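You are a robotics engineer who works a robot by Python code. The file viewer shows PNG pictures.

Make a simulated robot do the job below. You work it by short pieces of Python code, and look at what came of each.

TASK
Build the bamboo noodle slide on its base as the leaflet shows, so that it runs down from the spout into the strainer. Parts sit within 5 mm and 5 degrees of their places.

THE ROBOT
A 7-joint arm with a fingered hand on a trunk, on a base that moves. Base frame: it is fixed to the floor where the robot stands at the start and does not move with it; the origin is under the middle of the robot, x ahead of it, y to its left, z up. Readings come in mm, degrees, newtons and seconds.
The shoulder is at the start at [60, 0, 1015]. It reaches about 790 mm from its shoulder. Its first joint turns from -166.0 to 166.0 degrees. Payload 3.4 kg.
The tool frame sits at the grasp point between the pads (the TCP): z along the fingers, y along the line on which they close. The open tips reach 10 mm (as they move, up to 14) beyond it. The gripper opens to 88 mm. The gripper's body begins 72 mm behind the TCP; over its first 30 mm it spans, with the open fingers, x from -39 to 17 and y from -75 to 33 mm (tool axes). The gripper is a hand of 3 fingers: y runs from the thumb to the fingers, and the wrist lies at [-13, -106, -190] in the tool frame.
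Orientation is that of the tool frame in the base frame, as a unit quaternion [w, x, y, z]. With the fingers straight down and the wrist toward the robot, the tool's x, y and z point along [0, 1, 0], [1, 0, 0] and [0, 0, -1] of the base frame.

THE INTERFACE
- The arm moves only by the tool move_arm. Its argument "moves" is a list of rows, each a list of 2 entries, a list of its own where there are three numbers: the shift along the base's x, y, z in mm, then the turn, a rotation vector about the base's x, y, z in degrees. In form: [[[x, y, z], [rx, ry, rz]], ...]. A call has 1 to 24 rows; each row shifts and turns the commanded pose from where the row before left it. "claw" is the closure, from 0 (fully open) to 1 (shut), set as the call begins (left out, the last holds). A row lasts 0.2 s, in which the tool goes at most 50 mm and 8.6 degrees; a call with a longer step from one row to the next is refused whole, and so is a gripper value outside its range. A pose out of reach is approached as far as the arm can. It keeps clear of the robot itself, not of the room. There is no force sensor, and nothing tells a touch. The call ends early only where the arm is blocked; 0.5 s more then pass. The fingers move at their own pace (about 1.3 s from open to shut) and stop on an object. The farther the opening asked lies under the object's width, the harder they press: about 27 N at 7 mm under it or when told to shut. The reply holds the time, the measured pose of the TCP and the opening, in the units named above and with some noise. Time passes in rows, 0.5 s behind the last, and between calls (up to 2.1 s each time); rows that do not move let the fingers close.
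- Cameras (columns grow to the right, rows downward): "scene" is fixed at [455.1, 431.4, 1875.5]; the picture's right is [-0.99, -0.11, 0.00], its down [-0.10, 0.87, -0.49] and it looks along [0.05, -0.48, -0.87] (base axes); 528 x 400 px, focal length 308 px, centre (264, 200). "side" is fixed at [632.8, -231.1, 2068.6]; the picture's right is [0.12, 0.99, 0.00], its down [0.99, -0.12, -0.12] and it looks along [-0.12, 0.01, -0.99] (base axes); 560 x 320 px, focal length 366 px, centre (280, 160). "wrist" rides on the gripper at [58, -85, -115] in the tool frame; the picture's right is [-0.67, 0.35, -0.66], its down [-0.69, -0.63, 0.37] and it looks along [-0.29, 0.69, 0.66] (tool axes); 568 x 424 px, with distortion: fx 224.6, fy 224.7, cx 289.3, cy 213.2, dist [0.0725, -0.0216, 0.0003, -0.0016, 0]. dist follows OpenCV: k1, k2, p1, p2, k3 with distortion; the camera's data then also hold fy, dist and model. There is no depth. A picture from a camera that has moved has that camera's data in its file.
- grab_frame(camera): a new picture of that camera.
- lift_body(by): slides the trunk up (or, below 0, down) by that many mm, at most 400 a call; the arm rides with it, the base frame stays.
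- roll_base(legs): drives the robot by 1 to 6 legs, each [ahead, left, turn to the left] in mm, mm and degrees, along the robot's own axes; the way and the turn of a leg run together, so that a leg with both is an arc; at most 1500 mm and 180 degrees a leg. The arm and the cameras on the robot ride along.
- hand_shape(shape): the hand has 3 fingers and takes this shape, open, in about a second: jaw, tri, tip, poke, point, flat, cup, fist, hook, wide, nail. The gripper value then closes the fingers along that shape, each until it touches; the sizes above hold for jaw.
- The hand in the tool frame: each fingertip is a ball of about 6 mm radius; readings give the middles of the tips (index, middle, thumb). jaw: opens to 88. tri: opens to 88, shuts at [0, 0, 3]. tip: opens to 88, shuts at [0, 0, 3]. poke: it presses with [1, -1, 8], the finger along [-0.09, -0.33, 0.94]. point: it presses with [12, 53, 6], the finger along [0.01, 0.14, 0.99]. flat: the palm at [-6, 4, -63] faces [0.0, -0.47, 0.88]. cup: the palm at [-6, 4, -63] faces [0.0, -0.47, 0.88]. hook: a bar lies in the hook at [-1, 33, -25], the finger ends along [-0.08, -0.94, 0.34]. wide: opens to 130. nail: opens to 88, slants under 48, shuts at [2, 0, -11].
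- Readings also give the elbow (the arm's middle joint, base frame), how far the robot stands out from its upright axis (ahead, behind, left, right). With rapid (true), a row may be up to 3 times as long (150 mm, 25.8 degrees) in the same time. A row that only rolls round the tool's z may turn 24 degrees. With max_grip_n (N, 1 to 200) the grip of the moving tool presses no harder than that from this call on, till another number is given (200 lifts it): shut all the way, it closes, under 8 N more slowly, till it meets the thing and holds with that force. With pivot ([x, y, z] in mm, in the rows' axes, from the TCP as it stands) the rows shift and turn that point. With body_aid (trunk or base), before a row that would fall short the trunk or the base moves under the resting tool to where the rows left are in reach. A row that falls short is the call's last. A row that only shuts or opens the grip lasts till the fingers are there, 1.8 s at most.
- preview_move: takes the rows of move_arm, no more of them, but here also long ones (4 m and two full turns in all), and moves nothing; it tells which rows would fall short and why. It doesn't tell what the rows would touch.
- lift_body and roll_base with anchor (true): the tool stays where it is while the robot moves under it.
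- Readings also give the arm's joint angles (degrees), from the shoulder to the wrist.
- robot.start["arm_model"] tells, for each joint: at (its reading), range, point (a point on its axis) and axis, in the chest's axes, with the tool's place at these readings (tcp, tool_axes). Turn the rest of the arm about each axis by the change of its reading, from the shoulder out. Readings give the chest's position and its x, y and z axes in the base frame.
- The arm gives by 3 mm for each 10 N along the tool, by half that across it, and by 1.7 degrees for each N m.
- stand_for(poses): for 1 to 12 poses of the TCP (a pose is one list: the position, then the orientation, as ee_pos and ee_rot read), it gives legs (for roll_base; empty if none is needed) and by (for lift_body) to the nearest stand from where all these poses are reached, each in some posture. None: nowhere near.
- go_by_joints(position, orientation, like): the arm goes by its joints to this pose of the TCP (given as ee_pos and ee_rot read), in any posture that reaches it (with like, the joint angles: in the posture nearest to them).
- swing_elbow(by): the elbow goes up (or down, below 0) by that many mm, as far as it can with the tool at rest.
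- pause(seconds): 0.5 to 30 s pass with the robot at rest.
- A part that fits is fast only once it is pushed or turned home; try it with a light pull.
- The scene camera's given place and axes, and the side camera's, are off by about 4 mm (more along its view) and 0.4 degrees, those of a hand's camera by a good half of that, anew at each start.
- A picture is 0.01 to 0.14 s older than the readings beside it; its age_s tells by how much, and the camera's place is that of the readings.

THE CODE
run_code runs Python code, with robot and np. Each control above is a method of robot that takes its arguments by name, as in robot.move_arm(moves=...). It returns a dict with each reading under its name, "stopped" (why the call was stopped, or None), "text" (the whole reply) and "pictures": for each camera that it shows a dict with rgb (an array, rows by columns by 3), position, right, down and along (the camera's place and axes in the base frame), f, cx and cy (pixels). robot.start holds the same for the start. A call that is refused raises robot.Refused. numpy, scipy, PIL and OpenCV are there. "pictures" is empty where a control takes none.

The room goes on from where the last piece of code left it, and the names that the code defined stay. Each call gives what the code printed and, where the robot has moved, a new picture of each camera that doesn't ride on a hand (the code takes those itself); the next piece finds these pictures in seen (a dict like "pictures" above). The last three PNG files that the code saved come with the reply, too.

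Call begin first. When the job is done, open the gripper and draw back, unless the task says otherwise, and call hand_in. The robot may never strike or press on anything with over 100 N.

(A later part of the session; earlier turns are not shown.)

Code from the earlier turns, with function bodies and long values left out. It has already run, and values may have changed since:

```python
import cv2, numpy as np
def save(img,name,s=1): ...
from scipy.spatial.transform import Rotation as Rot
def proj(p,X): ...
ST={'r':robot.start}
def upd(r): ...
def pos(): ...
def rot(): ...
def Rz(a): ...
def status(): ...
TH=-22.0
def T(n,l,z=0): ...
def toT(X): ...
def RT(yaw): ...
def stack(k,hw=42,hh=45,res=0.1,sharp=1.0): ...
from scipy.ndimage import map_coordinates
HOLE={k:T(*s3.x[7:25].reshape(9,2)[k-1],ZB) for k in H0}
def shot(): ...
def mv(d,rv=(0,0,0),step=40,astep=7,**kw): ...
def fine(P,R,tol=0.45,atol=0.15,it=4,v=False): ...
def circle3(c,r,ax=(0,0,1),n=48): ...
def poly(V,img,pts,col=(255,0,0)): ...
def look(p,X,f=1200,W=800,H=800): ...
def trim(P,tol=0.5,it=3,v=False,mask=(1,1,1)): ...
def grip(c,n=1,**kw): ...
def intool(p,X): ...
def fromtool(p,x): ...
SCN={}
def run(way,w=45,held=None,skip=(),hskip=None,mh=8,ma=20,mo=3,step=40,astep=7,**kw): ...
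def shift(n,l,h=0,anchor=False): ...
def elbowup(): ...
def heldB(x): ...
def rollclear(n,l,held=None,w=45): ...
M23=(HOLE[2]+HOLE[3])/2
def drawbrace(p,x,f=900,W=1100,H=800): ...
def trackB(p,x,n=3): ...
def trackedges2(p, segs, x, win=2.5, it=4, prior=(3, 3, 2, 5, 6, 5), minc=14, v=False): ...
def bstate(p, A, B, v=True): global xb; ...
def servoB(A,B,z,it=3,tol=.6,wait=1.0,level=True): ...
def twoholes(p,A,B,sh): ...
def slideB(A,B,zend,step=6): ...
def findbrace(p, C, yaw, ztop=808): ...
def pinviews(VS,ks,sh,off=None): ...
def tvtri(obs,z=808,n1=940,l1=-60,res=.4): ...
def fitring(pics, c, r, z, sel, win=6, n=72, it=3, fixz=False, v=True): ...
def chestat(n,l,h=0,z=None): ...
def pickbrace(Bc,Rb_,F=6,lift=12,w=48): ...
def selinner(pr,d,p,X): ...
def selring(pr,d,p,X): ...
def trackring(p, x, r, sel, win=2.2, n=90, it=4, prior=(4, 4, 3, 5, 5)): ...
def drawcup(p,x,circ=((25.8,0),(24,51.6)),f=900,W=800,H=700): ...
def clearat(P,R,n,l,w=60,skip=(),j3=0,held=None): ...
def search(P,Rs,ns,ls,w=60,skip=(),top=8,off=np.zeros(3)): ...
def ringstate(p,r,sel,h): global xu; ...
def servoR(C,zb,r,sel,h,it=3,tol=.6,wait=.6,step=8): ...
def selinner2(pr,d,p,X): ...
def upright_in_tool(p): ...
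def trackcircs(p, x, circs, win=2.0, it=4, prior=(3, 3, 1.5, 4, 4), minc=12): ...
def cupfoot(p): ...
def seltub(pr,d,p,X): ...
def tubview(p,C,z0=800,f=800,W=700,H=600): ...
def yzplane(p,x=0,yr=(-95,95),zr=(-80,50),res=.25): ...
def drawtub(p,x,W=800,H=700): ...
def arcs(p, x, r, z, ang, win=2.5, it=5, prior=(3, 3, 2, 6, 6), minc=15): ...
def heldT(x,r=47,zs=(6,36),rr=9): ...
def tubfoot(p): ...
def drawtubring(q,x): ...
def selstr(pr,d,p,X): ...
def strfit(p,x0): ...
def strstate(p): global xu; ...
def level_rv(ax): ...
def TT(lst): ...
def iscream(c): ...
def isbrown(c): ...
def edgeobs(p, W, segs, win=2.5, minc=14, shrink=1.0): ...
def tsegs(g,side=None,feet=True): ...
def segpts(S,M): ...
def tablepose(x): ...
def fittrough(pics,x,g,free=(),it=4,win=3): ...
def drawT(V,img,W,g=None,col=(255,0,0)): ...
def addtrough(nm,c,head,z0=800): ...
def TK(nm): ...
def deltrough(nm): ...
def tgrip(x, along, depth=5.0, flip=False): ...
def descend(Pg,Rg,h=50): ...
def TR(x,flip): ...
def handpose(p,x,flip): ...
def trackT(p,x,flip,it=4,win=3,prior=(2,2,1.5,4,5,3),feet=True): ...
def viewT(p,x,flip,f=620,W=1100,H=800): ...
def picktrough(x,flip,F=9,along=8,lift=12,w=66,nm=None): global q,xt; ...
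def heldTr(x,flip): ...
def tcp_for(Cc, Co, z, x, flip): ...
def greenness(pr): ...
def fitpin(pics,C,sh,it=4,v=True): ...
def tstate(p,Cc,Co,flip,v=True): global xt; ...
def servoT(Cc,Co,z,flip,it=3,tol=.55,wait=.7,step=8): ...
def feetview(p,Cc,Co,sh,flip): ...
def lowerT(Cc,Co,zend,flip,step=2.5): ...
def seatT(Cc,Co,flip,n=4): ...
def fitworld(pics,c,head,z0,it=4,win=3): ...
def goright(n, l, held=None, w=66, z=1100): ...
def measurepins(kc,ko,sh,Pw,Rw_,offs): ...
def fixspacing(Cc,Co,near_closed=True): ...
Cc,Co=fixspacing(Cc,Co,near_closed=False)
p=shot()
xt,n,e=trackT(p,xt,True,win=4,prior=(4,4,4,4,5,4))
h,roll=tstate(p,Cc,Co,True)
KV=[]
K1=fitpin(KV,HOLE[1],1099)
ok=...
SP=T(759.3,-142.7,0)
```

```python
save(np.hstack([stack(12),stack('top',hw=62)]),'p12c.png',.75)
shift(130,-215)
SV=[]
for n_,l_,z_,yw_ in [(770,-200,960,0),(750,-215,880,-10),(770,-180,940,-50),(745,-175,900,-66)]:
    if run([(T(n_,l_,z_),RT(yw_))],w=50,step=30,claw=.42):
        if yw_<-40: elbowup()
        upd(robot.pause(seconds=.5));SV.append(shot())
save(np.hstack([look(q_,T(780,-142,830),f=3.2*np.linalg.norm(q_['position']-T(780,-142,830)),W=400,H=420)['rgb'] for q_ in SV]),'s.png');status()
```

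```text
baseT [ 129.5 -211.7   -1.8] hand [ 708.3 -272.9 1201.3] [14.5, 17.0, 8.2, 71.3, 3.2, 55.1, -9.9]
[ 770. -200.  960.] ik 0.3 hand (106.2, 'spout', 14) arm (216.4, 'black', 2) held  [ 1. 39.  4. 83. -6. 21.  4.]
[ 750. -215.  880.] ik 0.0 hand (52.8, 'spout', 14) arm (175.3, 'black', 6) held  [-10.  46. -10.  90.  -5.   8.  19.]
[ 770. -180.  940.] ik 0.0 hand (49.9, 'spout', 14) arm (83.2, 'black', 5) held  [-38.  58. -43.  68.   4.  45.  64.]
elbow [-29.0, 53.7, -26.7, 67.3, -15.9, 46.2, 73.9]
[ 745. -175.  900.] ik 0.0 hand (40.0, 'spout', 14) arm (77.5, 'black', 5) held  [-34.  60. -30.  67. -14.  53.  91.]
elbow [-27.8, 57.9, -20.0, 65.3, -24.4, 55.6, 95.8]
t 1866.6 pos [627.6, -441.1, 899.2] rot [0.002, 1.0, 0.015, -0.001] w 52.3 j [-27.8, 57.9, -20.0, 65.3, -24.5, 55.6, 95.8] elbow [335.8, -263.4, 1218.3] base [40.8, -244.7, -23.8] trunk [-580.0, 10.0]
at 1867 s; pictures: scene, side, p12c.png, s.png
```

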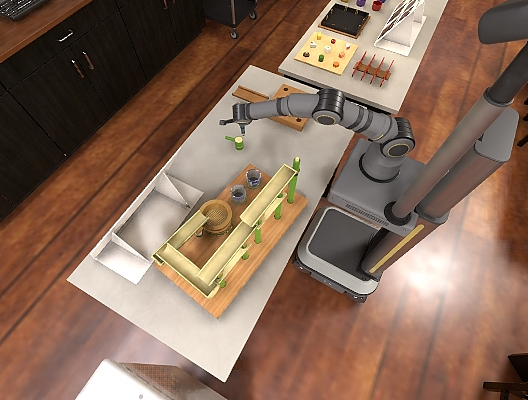

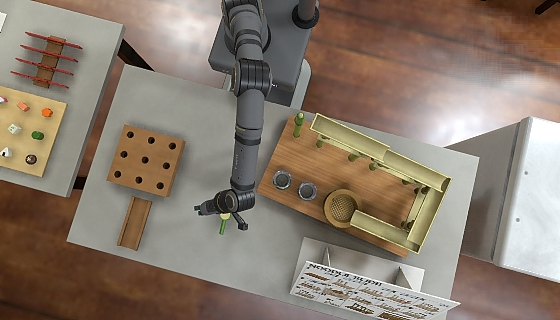

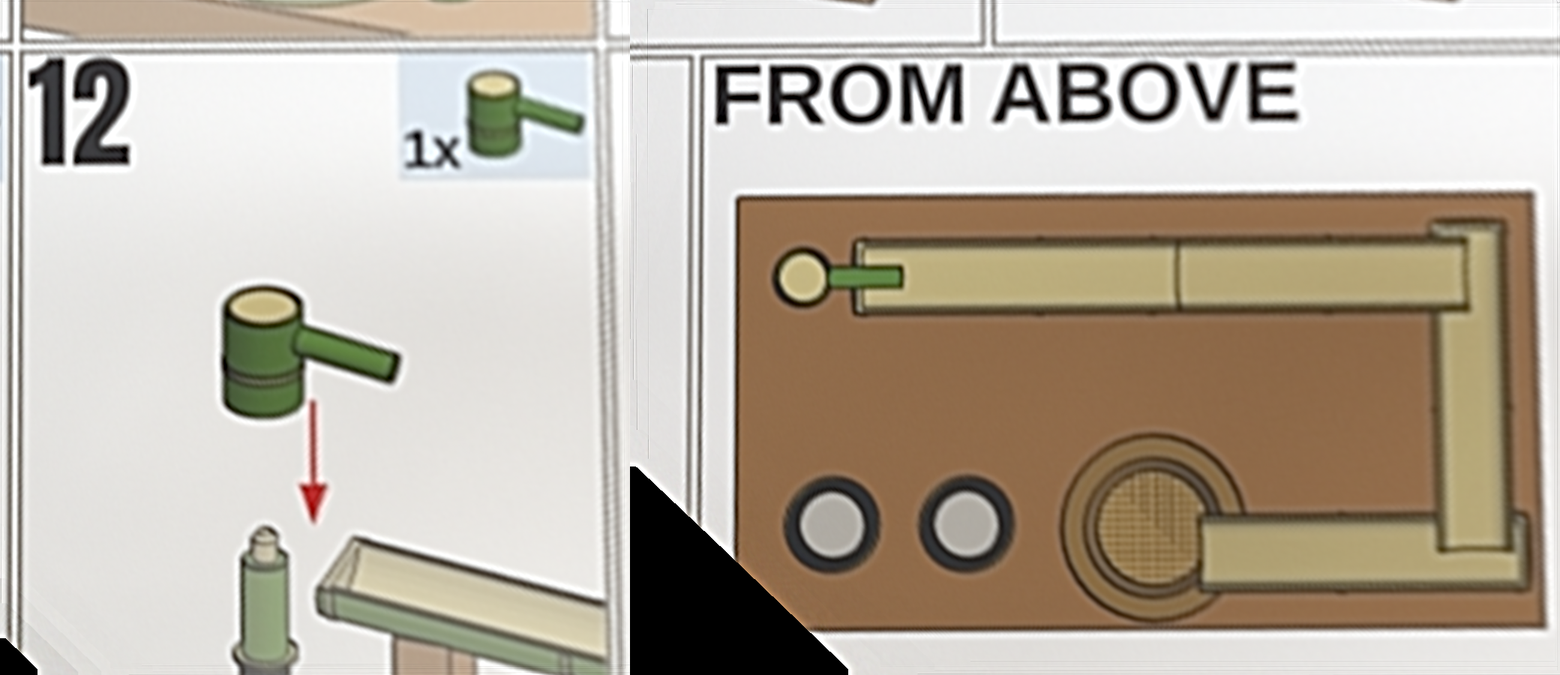

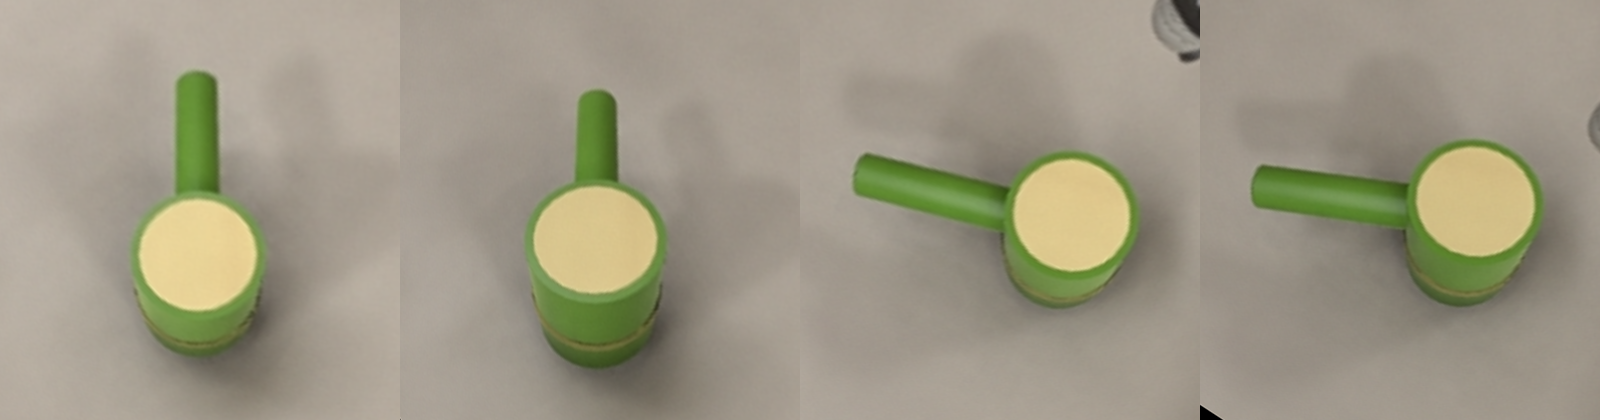

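```python
import inspect
print(status())
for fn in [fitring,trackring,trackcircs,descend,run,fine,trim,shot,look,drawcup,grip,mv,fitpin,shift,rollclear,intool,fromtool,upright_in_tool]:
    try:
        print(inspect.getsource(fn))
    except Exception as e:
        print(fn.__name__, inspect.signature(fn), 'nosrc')
print(len(SV), K1)
```

```text
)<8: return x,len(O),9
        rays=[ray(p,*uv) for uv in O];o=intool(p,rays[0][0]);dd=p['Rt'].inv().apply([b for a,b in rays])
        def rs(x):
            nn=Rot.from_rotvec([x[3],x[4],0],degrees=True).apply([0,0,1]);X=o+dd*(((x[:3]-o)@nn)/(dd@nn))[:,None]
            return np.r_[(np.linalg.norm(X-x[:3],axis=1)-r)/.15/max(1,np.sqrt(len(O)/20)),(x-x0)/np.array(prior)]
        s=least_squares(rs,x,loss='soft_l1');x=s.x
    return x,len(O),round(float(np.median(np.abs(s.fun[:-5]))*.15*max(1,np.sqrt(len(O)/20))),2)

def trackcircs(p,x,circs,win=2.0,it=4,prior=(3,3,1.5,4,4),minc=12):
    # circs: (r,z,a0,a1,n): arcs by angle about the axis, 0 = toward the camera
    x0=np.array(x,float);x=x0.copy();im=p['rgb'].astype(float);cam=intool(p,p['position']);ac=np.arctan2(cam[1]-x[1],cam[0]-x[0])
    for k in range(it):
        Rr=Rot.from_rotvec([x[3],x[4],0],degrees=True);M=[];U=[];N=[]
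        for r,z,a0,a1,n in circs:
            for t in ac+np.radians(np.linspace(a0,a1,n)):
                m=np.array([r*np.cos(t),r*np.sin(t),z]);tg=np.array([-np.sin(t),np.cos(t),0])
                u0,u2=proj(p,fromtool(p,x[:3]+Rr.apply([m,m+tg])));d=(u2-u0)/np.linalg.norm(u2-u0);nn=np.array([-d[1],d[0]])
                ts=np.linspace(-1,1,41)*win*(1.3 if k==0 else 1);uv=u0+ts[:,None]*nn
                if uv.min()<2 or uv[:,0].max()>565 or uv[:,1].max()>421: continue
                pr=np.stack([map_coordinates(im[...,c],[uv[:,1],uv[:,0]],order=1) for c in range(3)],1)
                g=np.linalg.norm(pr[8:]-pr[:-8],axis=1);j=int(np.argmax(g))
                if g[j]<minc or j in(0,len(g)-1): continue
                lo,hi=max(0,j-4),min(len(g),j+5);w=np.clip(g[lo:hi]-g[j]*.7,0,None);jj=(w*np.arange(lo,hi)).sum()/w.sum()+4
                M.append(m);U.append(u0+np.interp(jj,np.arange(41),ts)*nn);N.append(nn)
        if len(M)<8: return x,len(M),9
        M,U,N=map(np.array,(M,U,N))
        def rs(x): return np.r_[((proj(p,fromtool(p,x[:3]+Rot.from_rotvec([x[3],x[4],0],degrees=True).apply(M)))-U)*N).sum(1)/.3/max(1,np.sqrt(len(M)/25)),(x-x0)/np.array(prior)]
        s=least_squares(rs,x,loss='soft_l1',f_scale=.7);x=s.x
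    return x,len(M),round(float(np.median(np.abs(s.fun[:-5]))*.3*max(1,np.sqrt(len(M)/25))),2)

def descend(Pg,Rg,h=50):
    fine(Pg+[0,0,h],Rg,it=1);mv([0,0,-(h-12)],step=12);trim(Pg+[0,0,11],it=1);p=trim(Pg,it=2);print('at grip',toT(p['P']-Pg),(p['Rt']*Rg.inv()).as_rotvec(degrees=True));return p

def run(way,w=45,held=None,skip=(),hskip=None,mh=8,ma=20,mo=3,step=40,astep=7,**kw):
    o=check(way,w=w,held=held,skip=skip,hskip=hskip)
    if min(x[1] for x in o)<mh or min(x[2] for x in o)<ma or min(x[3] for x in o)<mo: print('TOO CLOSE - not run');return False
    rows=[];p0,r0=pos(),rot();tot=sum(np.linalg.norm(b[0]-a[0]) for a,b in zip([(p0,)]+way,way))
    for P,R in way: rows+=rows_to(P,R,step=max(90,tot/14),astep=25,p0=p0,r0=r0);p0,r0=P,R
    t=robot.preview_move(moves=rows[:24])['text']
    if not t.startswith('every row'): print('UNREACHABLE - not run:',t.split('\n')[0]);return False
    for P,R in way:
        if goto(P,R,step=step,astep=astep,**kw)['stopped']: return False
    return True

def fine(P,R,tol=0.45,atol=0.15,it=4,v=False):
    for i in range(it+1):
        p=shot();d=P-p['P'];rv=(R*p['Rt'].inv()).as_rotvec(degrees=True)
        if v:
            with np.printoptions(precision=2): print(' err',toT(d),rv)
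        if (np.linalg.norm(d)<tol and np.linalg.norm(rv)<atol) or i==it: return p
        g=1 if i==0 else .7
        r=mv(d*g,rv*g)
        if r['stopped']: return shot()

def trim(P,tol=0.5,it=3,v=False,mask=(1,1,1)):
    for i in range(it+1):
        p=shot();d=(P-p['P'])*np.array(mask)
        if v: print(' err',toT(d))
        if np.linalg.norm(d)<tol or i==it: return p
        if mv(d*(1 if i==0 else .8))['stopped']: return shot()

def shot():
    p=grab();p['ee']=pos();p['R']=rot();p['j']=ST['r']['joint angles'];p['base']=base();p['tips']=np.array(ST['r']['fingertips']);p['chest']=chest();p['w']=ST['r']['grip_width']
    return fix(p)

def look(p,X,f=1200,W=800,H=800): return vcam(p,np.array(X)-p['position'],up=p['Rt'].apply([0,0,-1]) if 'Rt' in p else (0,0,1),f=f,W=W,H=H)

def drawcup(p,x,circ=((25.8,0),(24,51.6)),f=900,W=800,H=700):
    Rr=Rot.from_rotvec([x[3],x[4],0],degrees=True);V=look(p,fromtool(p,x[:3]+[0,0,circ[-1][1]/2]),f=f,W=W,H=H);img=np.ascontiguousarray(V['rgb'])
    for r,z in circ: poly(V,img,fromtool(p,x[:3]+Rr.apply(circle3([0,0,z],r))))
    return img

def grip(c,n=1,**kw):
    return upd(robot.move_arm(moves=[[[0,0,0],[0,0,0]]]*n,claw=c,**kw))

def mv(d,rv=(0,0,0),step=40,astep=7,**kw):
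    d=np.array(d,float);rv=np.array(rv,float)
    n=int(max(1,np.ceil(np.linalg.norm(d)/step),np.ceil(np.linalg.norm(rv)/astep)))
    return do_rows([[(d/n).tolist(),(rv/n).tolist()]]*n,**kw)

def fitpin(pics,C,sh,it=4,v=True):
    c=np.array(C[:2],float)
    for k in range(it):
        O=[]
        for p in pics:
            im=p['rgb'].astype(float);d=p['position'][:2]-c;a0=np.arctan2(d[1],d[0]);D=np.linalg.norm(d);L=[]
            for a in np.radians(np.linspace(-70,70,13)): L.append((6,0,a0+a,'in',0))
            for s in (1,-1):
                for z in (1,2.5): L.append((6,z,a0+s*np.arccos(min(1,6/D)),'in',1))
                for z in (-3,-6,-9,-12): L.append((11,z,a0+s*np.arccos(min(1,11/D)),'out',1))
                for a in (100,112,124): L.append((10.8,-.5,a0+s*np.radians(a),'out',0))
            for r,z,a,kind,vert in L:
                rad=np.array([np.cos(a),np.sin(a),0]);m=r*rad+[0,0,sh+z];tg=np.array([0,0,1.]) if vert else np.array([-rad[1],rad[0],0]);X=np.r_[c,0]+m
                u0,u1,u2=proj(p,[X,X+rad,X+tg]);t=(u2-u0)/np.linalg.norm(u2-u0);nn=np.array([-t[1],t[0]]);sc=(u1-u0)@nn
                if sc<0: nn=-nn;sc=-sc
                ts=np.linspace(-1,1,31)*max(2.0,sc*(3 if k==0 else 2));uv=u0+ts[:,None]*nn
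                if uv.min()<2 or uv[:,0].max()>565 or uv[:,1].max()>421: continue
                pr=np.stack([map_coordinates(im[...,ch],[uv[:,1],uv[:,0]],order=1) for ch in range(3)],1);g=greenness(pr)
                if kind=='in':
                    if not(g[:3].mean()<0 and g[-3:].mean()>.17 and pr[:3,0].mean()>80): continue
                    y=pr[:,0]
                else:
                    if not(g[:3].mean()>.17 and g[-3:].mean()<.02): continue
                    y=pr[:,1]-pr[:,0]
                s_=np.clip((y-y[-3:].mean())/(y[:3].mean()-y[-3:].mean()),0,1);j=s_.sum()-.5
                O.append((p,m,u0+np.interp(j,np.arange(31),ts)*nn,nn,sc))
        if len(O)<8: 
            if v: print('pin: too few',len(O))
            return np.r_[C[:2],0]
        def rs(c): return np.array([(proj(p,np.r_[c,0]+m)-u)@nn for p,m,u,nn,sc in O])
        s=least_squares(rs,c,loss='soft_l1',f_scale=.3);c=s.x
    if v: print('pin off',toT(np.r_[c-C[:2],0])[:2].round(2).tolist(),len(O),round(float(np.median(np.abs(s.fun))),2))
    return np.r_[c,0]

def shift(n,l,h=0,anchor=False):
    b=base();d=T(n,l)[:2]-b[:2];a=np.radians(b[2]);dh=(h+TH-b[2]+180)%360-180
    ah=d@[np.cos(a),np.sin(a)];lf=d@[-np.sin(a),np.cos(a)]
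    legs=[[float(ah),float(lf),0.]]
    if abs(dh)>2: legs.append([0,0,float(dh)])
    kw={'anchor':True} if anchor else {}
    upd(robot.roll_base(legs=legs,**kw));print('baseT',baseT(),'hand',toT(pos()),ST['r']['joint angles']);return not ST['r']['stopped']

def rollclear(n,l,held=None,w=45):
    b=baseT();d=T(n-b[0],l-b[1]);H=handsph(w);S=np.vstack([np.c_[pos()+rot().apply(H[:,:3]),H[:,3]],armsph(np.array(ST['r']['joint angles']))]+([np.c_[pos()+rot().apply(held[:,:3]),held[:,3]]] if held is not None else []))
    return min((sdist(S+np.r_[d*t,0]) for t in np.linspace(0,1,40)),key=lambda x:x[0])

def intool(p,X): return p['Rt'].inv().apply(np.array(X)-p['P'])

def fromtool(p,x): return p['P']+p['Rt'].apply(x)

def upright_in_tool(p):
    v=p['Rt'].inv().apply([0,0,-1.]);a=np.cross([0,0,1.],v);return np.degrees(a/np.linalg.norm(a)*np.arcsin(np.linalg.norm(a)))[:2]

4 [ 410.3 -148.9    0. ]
at 1867 s; pictures: none, as the robot has not moved
```

```python
ims=[look(p,SP+[0,0,830] if len(SP)==3 and SP[2]==0 else np.r_[SP[:2],830],f=900,W=700,H=600)['rgb'] for p in SV]
save(np.vstack([np.hstack(ims[:2]),np.hstack(ims[2:])]),'sv.png',1)
print(SP,[toT(p['position']).round(0) for p in SV])
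```

```text
[ 650.6 -416.7    0. ] [array([ 684., -144., 1074.]), array([ 675., -146.,  994.]), array([ 759.,  -79., 1053.]), array([ 763.,  -72., 1013.])]
at 1867 s; pictures: sv.png
```

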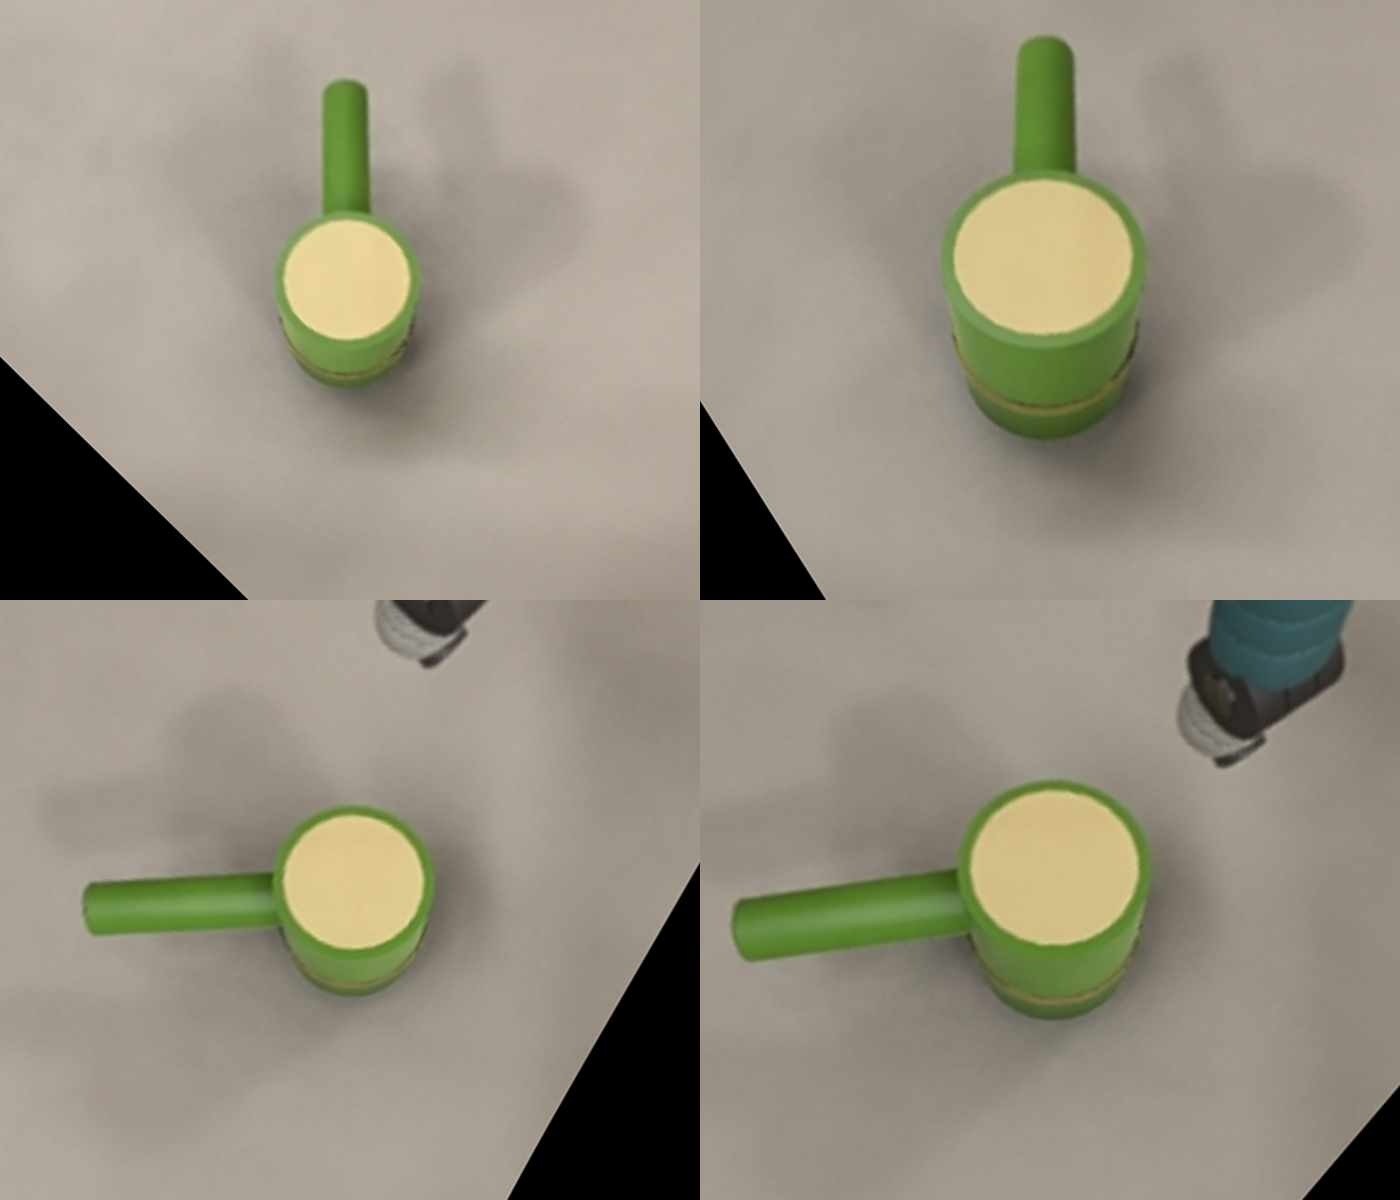

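```python
def selcream(pr,d=None,p=None,X=None):
    y=pr[:,0]
    if not iscream(pr[:4].mean(0)): return None
    lo=y[-4:].mean()
    if y[:4].mean()-lo<40: return None
    return (y-lo)/(y[:4].mean()-lo)
xs=fitring(SV,SP,14.5,851,selcream,win=2.6,it=4)
print(xs,toT(xs[:3]))
ims=[]
for p in SV:
    V=look(p,np.r_[xs[:2],830],f=1100,W=700,H=600);img=np.ascontiguousarray(V['rgb'])
    for r,z in((xs[3],xs[2]),(16.5,xs[2]),(16.5,800)): poly(V,img,circle3([xs[0],xs[1],z],r))
    ims.append(img)
save(np.vstack([np.hstack(ims[:2]),np.hstack(ims[2:])]),'sv.png',1)
try:
    a=stack(12); print(type(a), getattr(a,'shape',None))
    save(a,'l12.png',1)
except Exception as e: print(e)
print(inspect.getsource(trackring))
```

```text
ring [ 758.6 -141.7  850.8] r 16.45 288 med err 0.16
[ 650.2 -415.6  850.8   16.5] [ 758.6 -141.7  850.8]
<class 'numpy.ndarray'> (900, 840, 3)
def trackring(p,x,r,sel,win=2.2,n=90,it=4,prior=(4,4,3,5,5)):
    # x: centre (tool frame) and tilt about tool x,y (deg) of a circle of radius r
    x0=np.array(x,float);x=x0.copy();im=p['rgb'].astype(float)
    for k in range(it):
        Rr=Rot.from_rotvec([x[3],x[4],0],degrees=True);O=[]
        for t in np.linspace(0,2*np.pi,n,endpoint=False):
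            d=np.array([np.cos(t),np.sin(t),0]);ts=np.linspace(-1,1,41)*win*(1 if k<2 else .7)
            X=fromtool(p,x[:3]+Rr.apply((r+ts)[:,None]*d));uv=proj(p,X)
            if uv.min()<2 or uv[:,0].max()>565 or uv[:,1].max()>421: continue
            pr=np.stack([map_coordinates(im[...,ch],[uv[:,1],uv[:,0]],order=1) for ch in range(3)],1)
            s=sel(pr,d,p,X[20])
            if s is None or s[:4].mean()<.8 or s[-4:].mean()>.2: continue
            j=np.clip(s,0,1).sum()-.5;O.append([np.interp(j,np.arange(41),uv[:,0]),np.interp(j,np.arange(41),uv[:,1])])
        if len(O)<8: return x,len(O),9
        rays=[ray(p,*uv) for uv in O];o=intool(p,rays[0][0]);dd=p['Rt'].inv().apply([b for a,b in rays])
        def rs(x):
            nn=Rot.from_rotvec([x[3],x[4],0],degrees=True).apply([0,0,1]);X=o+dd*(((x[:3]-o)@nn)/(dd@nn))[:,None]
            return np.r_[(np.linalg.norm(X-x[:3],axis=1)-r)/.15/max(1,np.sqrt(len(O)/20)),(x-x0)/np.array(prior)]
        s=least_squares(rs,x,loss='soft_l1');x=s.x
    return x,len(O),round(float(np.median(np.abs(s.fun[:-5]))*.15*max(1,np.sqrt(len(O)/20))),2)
at 1867 s; pictures: sv.png, l12.png
```

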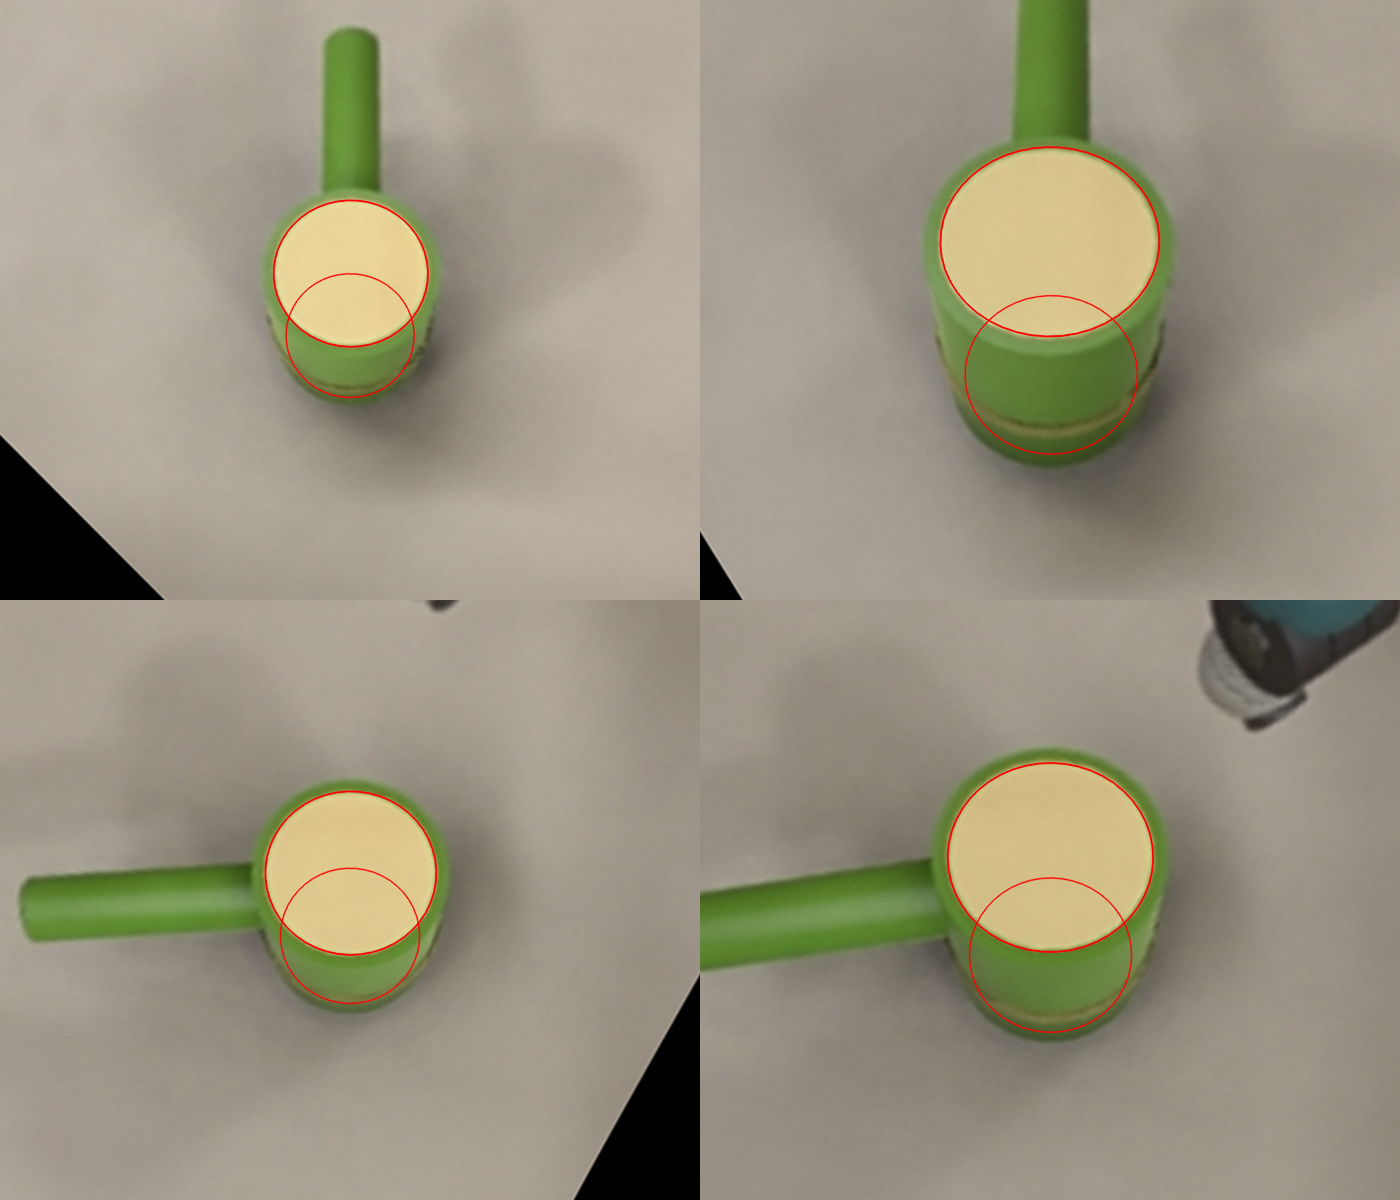

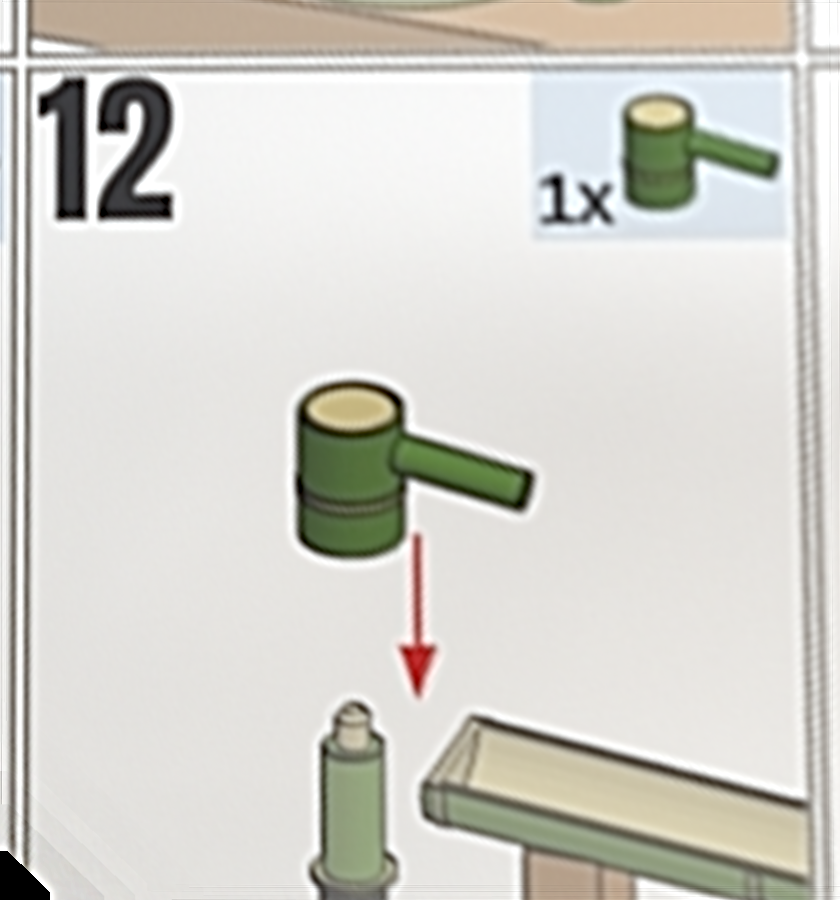

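```python
SP=np.r_[xs[:2],0];ZS=xs[2]
def nozpts(p,W,zf=lambda s:838-(s-19)*.2,ss=np.arange(26,66,2.),half=11):
    # W: model(along,across,z)->world. returns the middle ray of the nozzle at stations
    im=p['rgb'].astype(float);out=[]
    for s in ss:
        ts=np.linspace(-half,half,89);X=W(np.c_[np.full(89,s),ts,np.full(89,zf(s))]);uv=proj(p,X)
        if uv.min()<2 or uv[:,0].max()>565 or uv[:,1].max()>421: continue
        pr=np.stack([map_coordinates(im[...,c],[uv[:,1],uv[:,0]],order=1) for c in range(3)],1)
        y=(pr[:,1]-pr[:,0])/pr[:,1].clip(20)
        m=y[38:51].mean()
        if m<.15: continue
        a=y[:4].mean();b=y[-4:].mean()
        if a>.08 or b>.08: continue
        L=np.clip((y[:44]-a)/(y[30:44].max()*.85-a),0,1).sum();R=np.clip((y[45:]-b)/(y[45:59].max()*.85-b),0,1).sum()
        out.append((s,(R-L)/2*half/44,(R+L+1)*half/44))
    return np.array(out)
def Wsp(c,h,z=0):
    return lambda M: np.r_[c[:2],z]+Rz(h+TH).apply(M) if hasattr(Rz(0),'apply') else None
print(Rz(0),TH)
for p in SV:
    o=nozpts(p,lambda M: SP+Rot.from_euler('z',1.7+TH,degrees=True).apply(M))
    print(len(o),np.polyfit(o[:,0],o[:,1],1).round(3),o[:,1].mean().round(2),o[:,2].mean().round(2))
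ims=[]
for p in SV:
    V=look(p,SP+T(20,0,830),f=1000,W=700,H=600);img=np.ascontiguousarray(V['rgb'])
    for r,z in((19,ZS-1),(19,800),(19.6,815)): poly(V,img,circle3([xs[0],xs[1],z],r))
    poly(V,img,SP+Rot.from_euler('z',1.7+TH,degrees=True).apply([[19,0,838],[69,0,828]]))
    ims.append(img)
save(np.vstack([np.hstack(ims[:2]),np.hstack(ims[2:])]),'sv.png',1)
```

```text
Rotation.from_matrix(array([[1., 0., 0.],
                            [0., 1., 0.],
                            [0., 0., 1.]])) -22.0
20 [0.  0.1] 0.26 13.73
19 [0.  0.4] 0.54 13.53
20 [-0.   1.1] 0.32 14.33
20 [-0.   0.8] -0.15 14.72
at 1867 s; pictures: sv.png
```

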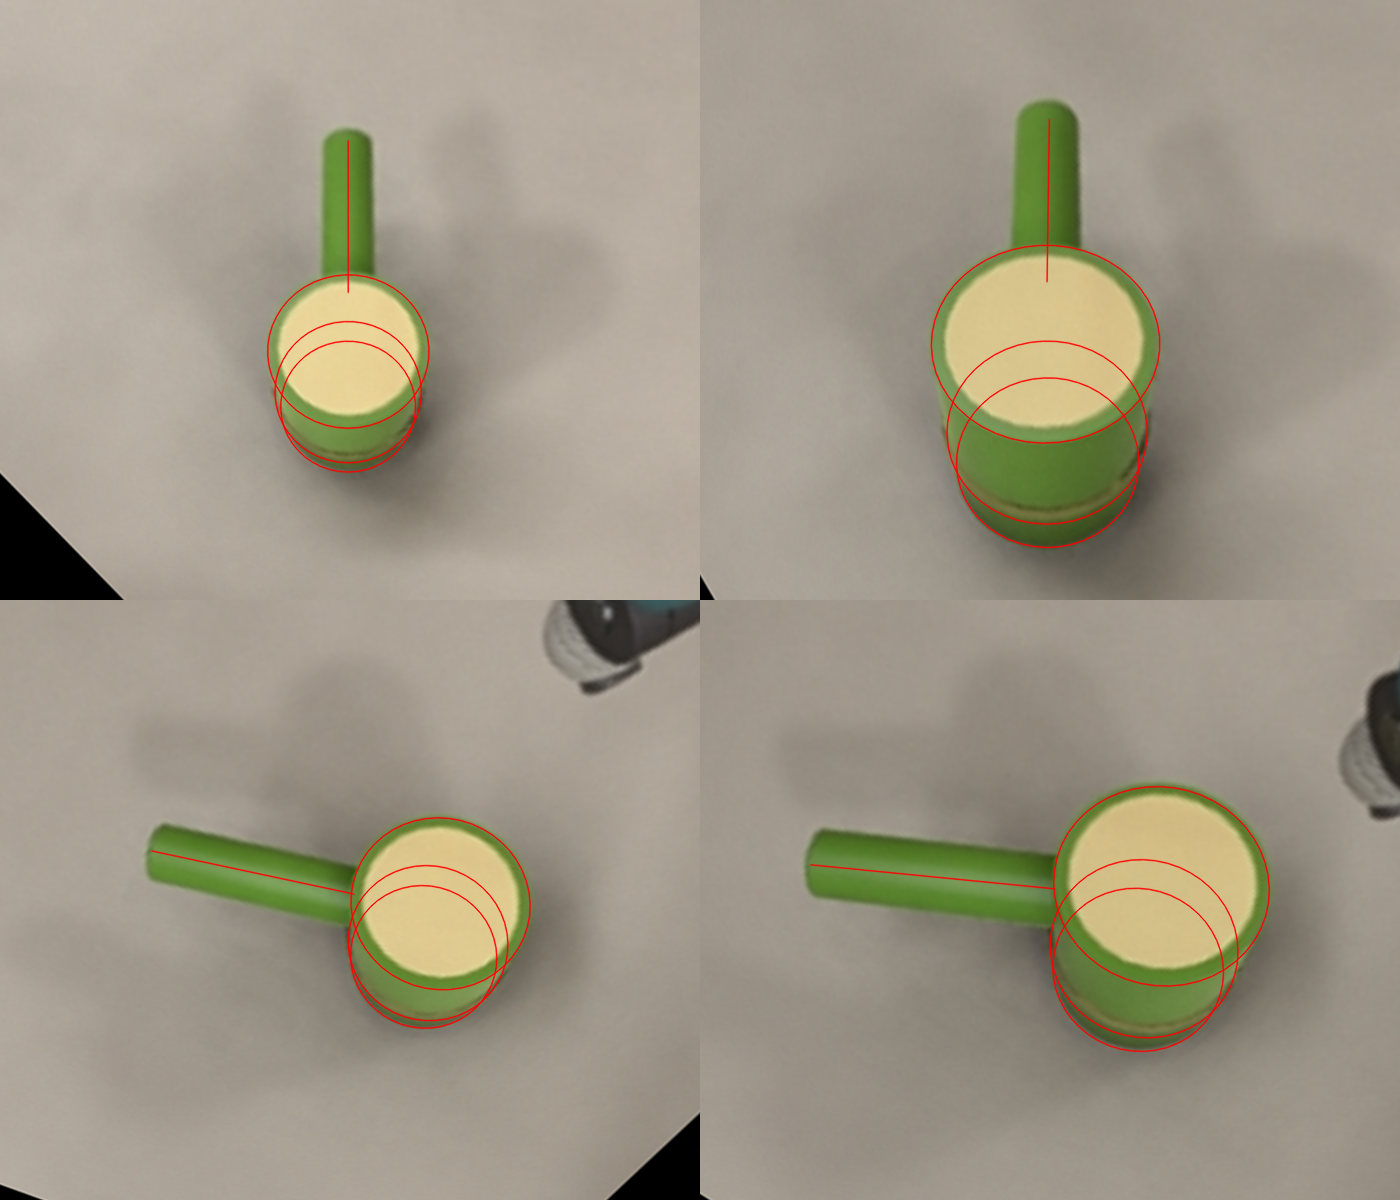

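```python
for k in('spout','nozzle'): print(k,SCN[k] if isinstance(SCN,dict) else None)
Rg=RT(-66);Pg=SP+[0,0,839]-Rg.apply([-1,-0.7,0])
grip(0.36)
print(ST['r']['grip_width'],ST['r']['fingertips'])
ok=run([(Pg+[0,0,50],Rg)],w=58,skip=('spout','nozzle'))
p=fine(Pg+[0,0,50],Rg,it=2)
x=fitring([p],SP,16.45,ZS,selcream,win=2.4,fixz=True)
print(intool(p,x[:3]))
save(look(p,SP+[0,0,850],f=600,W=800,H=700)['rgb'],'w.png',1)
```

```text
spout ('box', array([ 650.6, -416.7,  825.5]), array([17. , 17.5, 25.5]), Rotation.from_matrix(array([[ 0.9,  0.4,  0. ],
                            [-0.4,  0.9, -0. ],
                            [-0. ,  0. ,  1. ]])))
nozzle ('cap', array([ 660.7, -420.1,  832. ]), array([ 714.9, -440.9,  828. ]), 7)
57.2 [[5.0, 32.7, 4.2], [-8.7, 34.6, 3.6], [0.6, -34.8, 3.3]]
[ 759.8 -142.   889. ] ik 0.0 hand (78.0, 'table', 0) arm (70.9, 'black', 5) held  [-28.  64. -19.  55. -23.  61.  96.]
ring [ 757.8 -142.   850.8] r 16.51 72 med err 0.03
[-0.6 -0.4 38.5]
at 1869 s; pictures: scene, side, w.png
```

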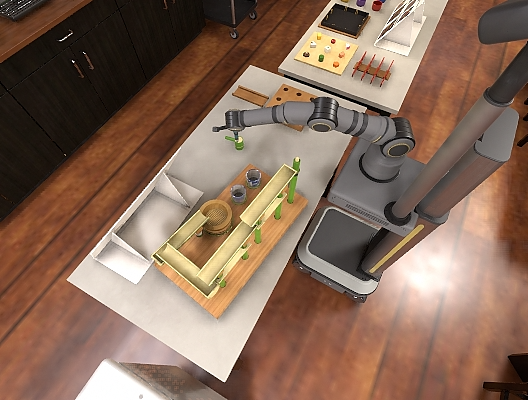

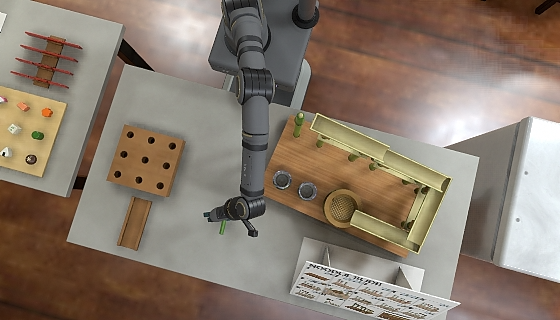

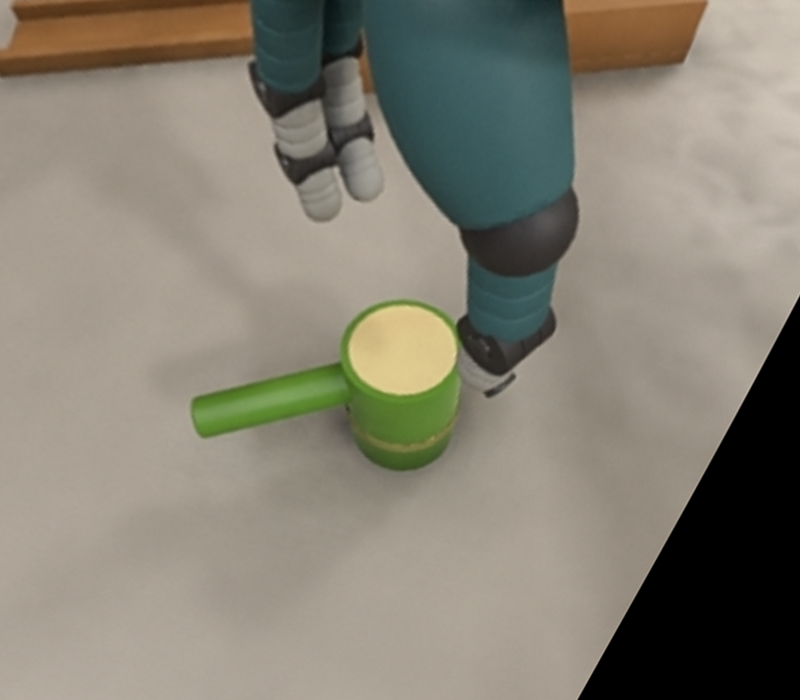

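```python
SP=np.r_[x[:2],0];Pg=SP+[0,0,840]-Rg.apply([-1,-0.3,0])
p=descend(Pg,Rg,h=49)
x5=np.r_[intool(p,SP+[0,0,ZS]),upright_in_tool(p)];print(x5,trackring(p,x5,16.45,selcream,prior=(3,3,1,1,1)))
a=look(p,SP+[0,0,835],f=600,W=800,H=700)['rgb']
grip(0.53);print(ST['r']['grip_width'])
grip(1,max_grip_n=6);grip(1,n=3);print(ST['r']['grip_width'],ST['r']['fingertips'])
p=shot();x5=np.r_[intool(p,SP+[0,0,ZS]),upright_in_tool(p)];print(x5,trackring(p,x5,16.45,selcream,prior=(3,3,1,3,3)))
b=look(p,SP+[0,0,835],f=600,W=800,H=700)['rgb']
save(np.hstack([a,b]),'w.png',1)
```

```text
at grip [-0.1 -0.6 -1.1] [-0.2 -0.1 -0. ]
[ -0.7  -0.8 -11.9   0.2  -0.1] (array([ -0.3,   0.2, -11.6,  -0.1,   0.1]), 69, 0.05)
39.1
32.8 [[4.3, 21.6, 2.9], [-10.0, 20.8, 3.1], [-0.5, -23.7, 2.4]]
[ -0.7  -0.9 -11.9   0.2  -0.1] (array([ -0.6,   1.3, -10.5,  -0.6,  -0.4]), 65, 0.05)
at 1876 s; pictures: scene, side, w.png
```

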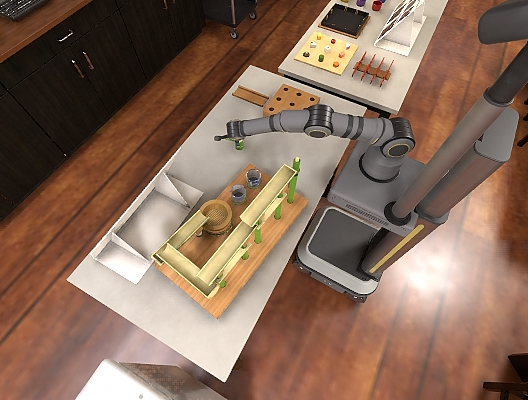

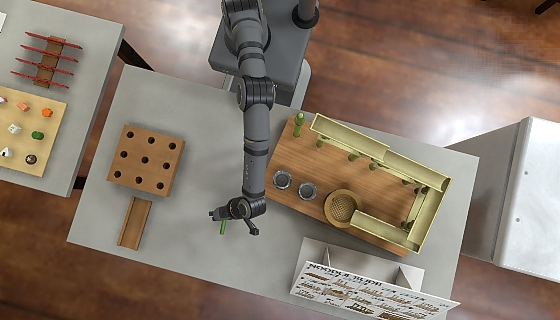

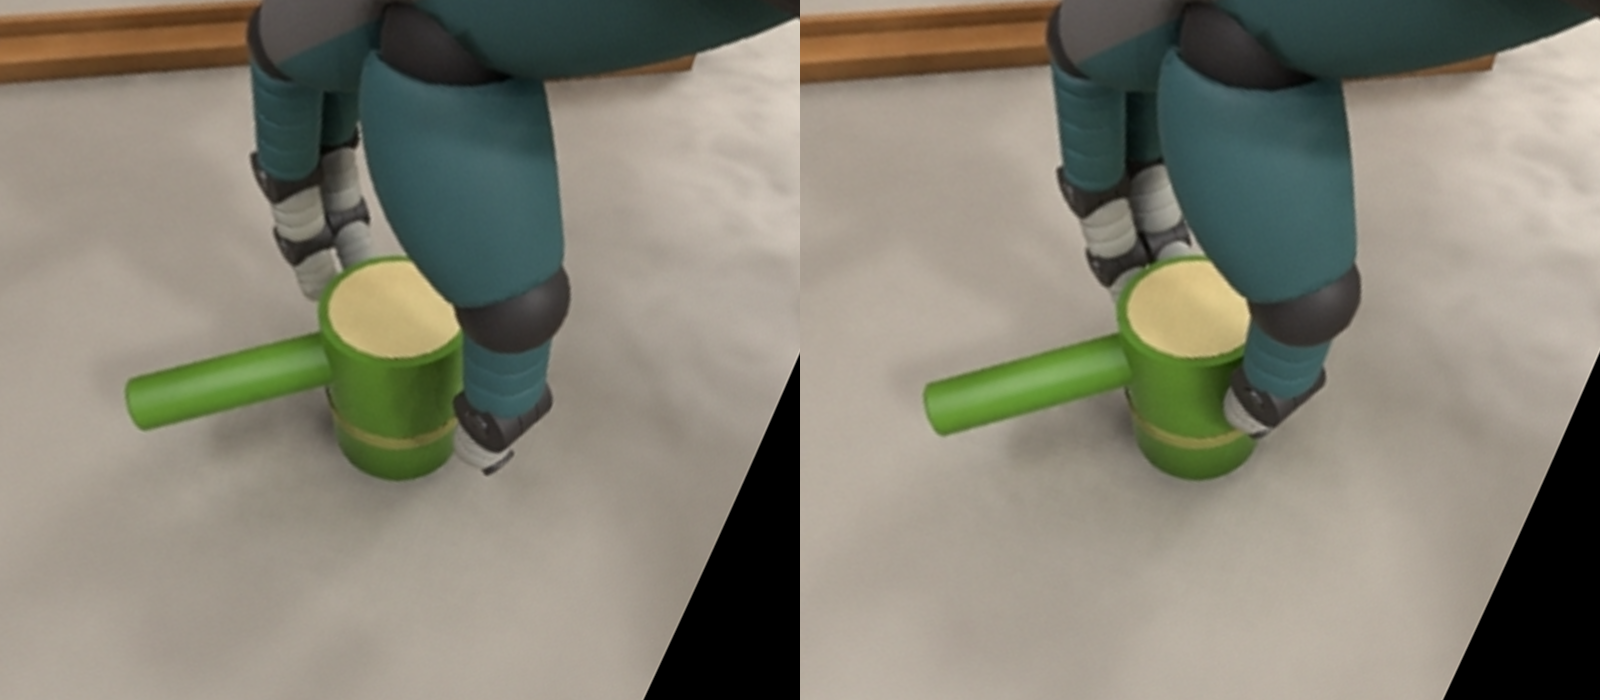

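```python
def spW(p,x,hd):
    Rr=Rot.from_rotvec([x[3],x[4],0],degrees=True)*Rot.from_euler('z',hd,degrees=True)
    # model: along nozzle, across, z (down from the top)
    return lambda M: fromtool(p,x[:3]+Rr.apply(np.atleast_2d(M)))
def tracksp(p,x,hd,v=True):
    x,n,e=trackcircs(p,x,[(16.45,0,-180,180,60),(19,50.8,-72,55,24)],win=2.0,prior=(2,2,.6,4,4))
    for i in range(2):
        o=nozpts(p,spW(p,x,hd),zf=lambda s:12.8+(s-19)*.2)
        if len(o)>5: hd=hd+np.degrees((o[:,0]*o[:,1]).sum()/(o[:,0]**2).sum())
    W=spW(p,x,hd);b=W([0,0,50.8])[0];t=W([0,0,0])[0];d=toT(W([50,0,0])[0]-t)
    if v:
        with np.printoptions(precision=2): print('x',x,n,e,'hd',round(hd,1),len(o),'| bottom',toT(b),'lean',np.degrees(toT(t-b)[:2]/50.8),'head',round(np.degrees(np.arctan2(d[1],d[0])),1))
    return x,hd,b,t,np.degrees(np.arctan2(d[1],d[0]))
def drawsp(p,x,hd,f=900,extra=None):
    W=spW(p,x,hd);V=look(p,W([15,0,35])[0],f=f,W=800,H=700);img=np.ascontiguousarray(V['rgb'])
    for r,z in((16.45,0),(19,50.8)): poly(V,img,W(circle3([0,0,z],r)))
    poly(V,img,W([[19,0,12.8],[69,0,22.8]]))
    if extra is not None:
        for e in extra: poly(V,img,e)
    return img
x5=np.r_[intool(p,SP+[0,0,ZS]),upright_in_tool(p)]
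v=p['Rt'].inv().apply(T(np.cos(np.radians(2)),np.sin(np.radians(2))));hd=np.degrees(np.arctan2(v[1],v[0]));print(hd)
x5,hd,b,t,h=tracksp(p,x5,hd);a=drawsp(p,x5,hd)
mv([0,0,12],step=4);robot.pause(seconds=.6)
p=shot();x5,hd,b,t,h=tracksp(p,x5,hd);print(p['w'])
save(np.hstack([a,drawsp(p,x5,hd)]),'w.png',1)
```

```text
21.962378860872946
x [ -0.17   0.32 -11.66  -0.14  -0.33] 65 0.1 hd 20.9 19 | bottom [ 758.68 -143.26  799.75] lean [0.1  0.38] head 3.0
x [  0.12   0.68 -11.37   0.09  -1.12] 62 0.13 hd 20.9 20 | bottom [ 757.   -143.39  811.72] lean [0.92 0.48] head 3.0
32.8
at 1878 s; pictures: scene, side, w.png
```

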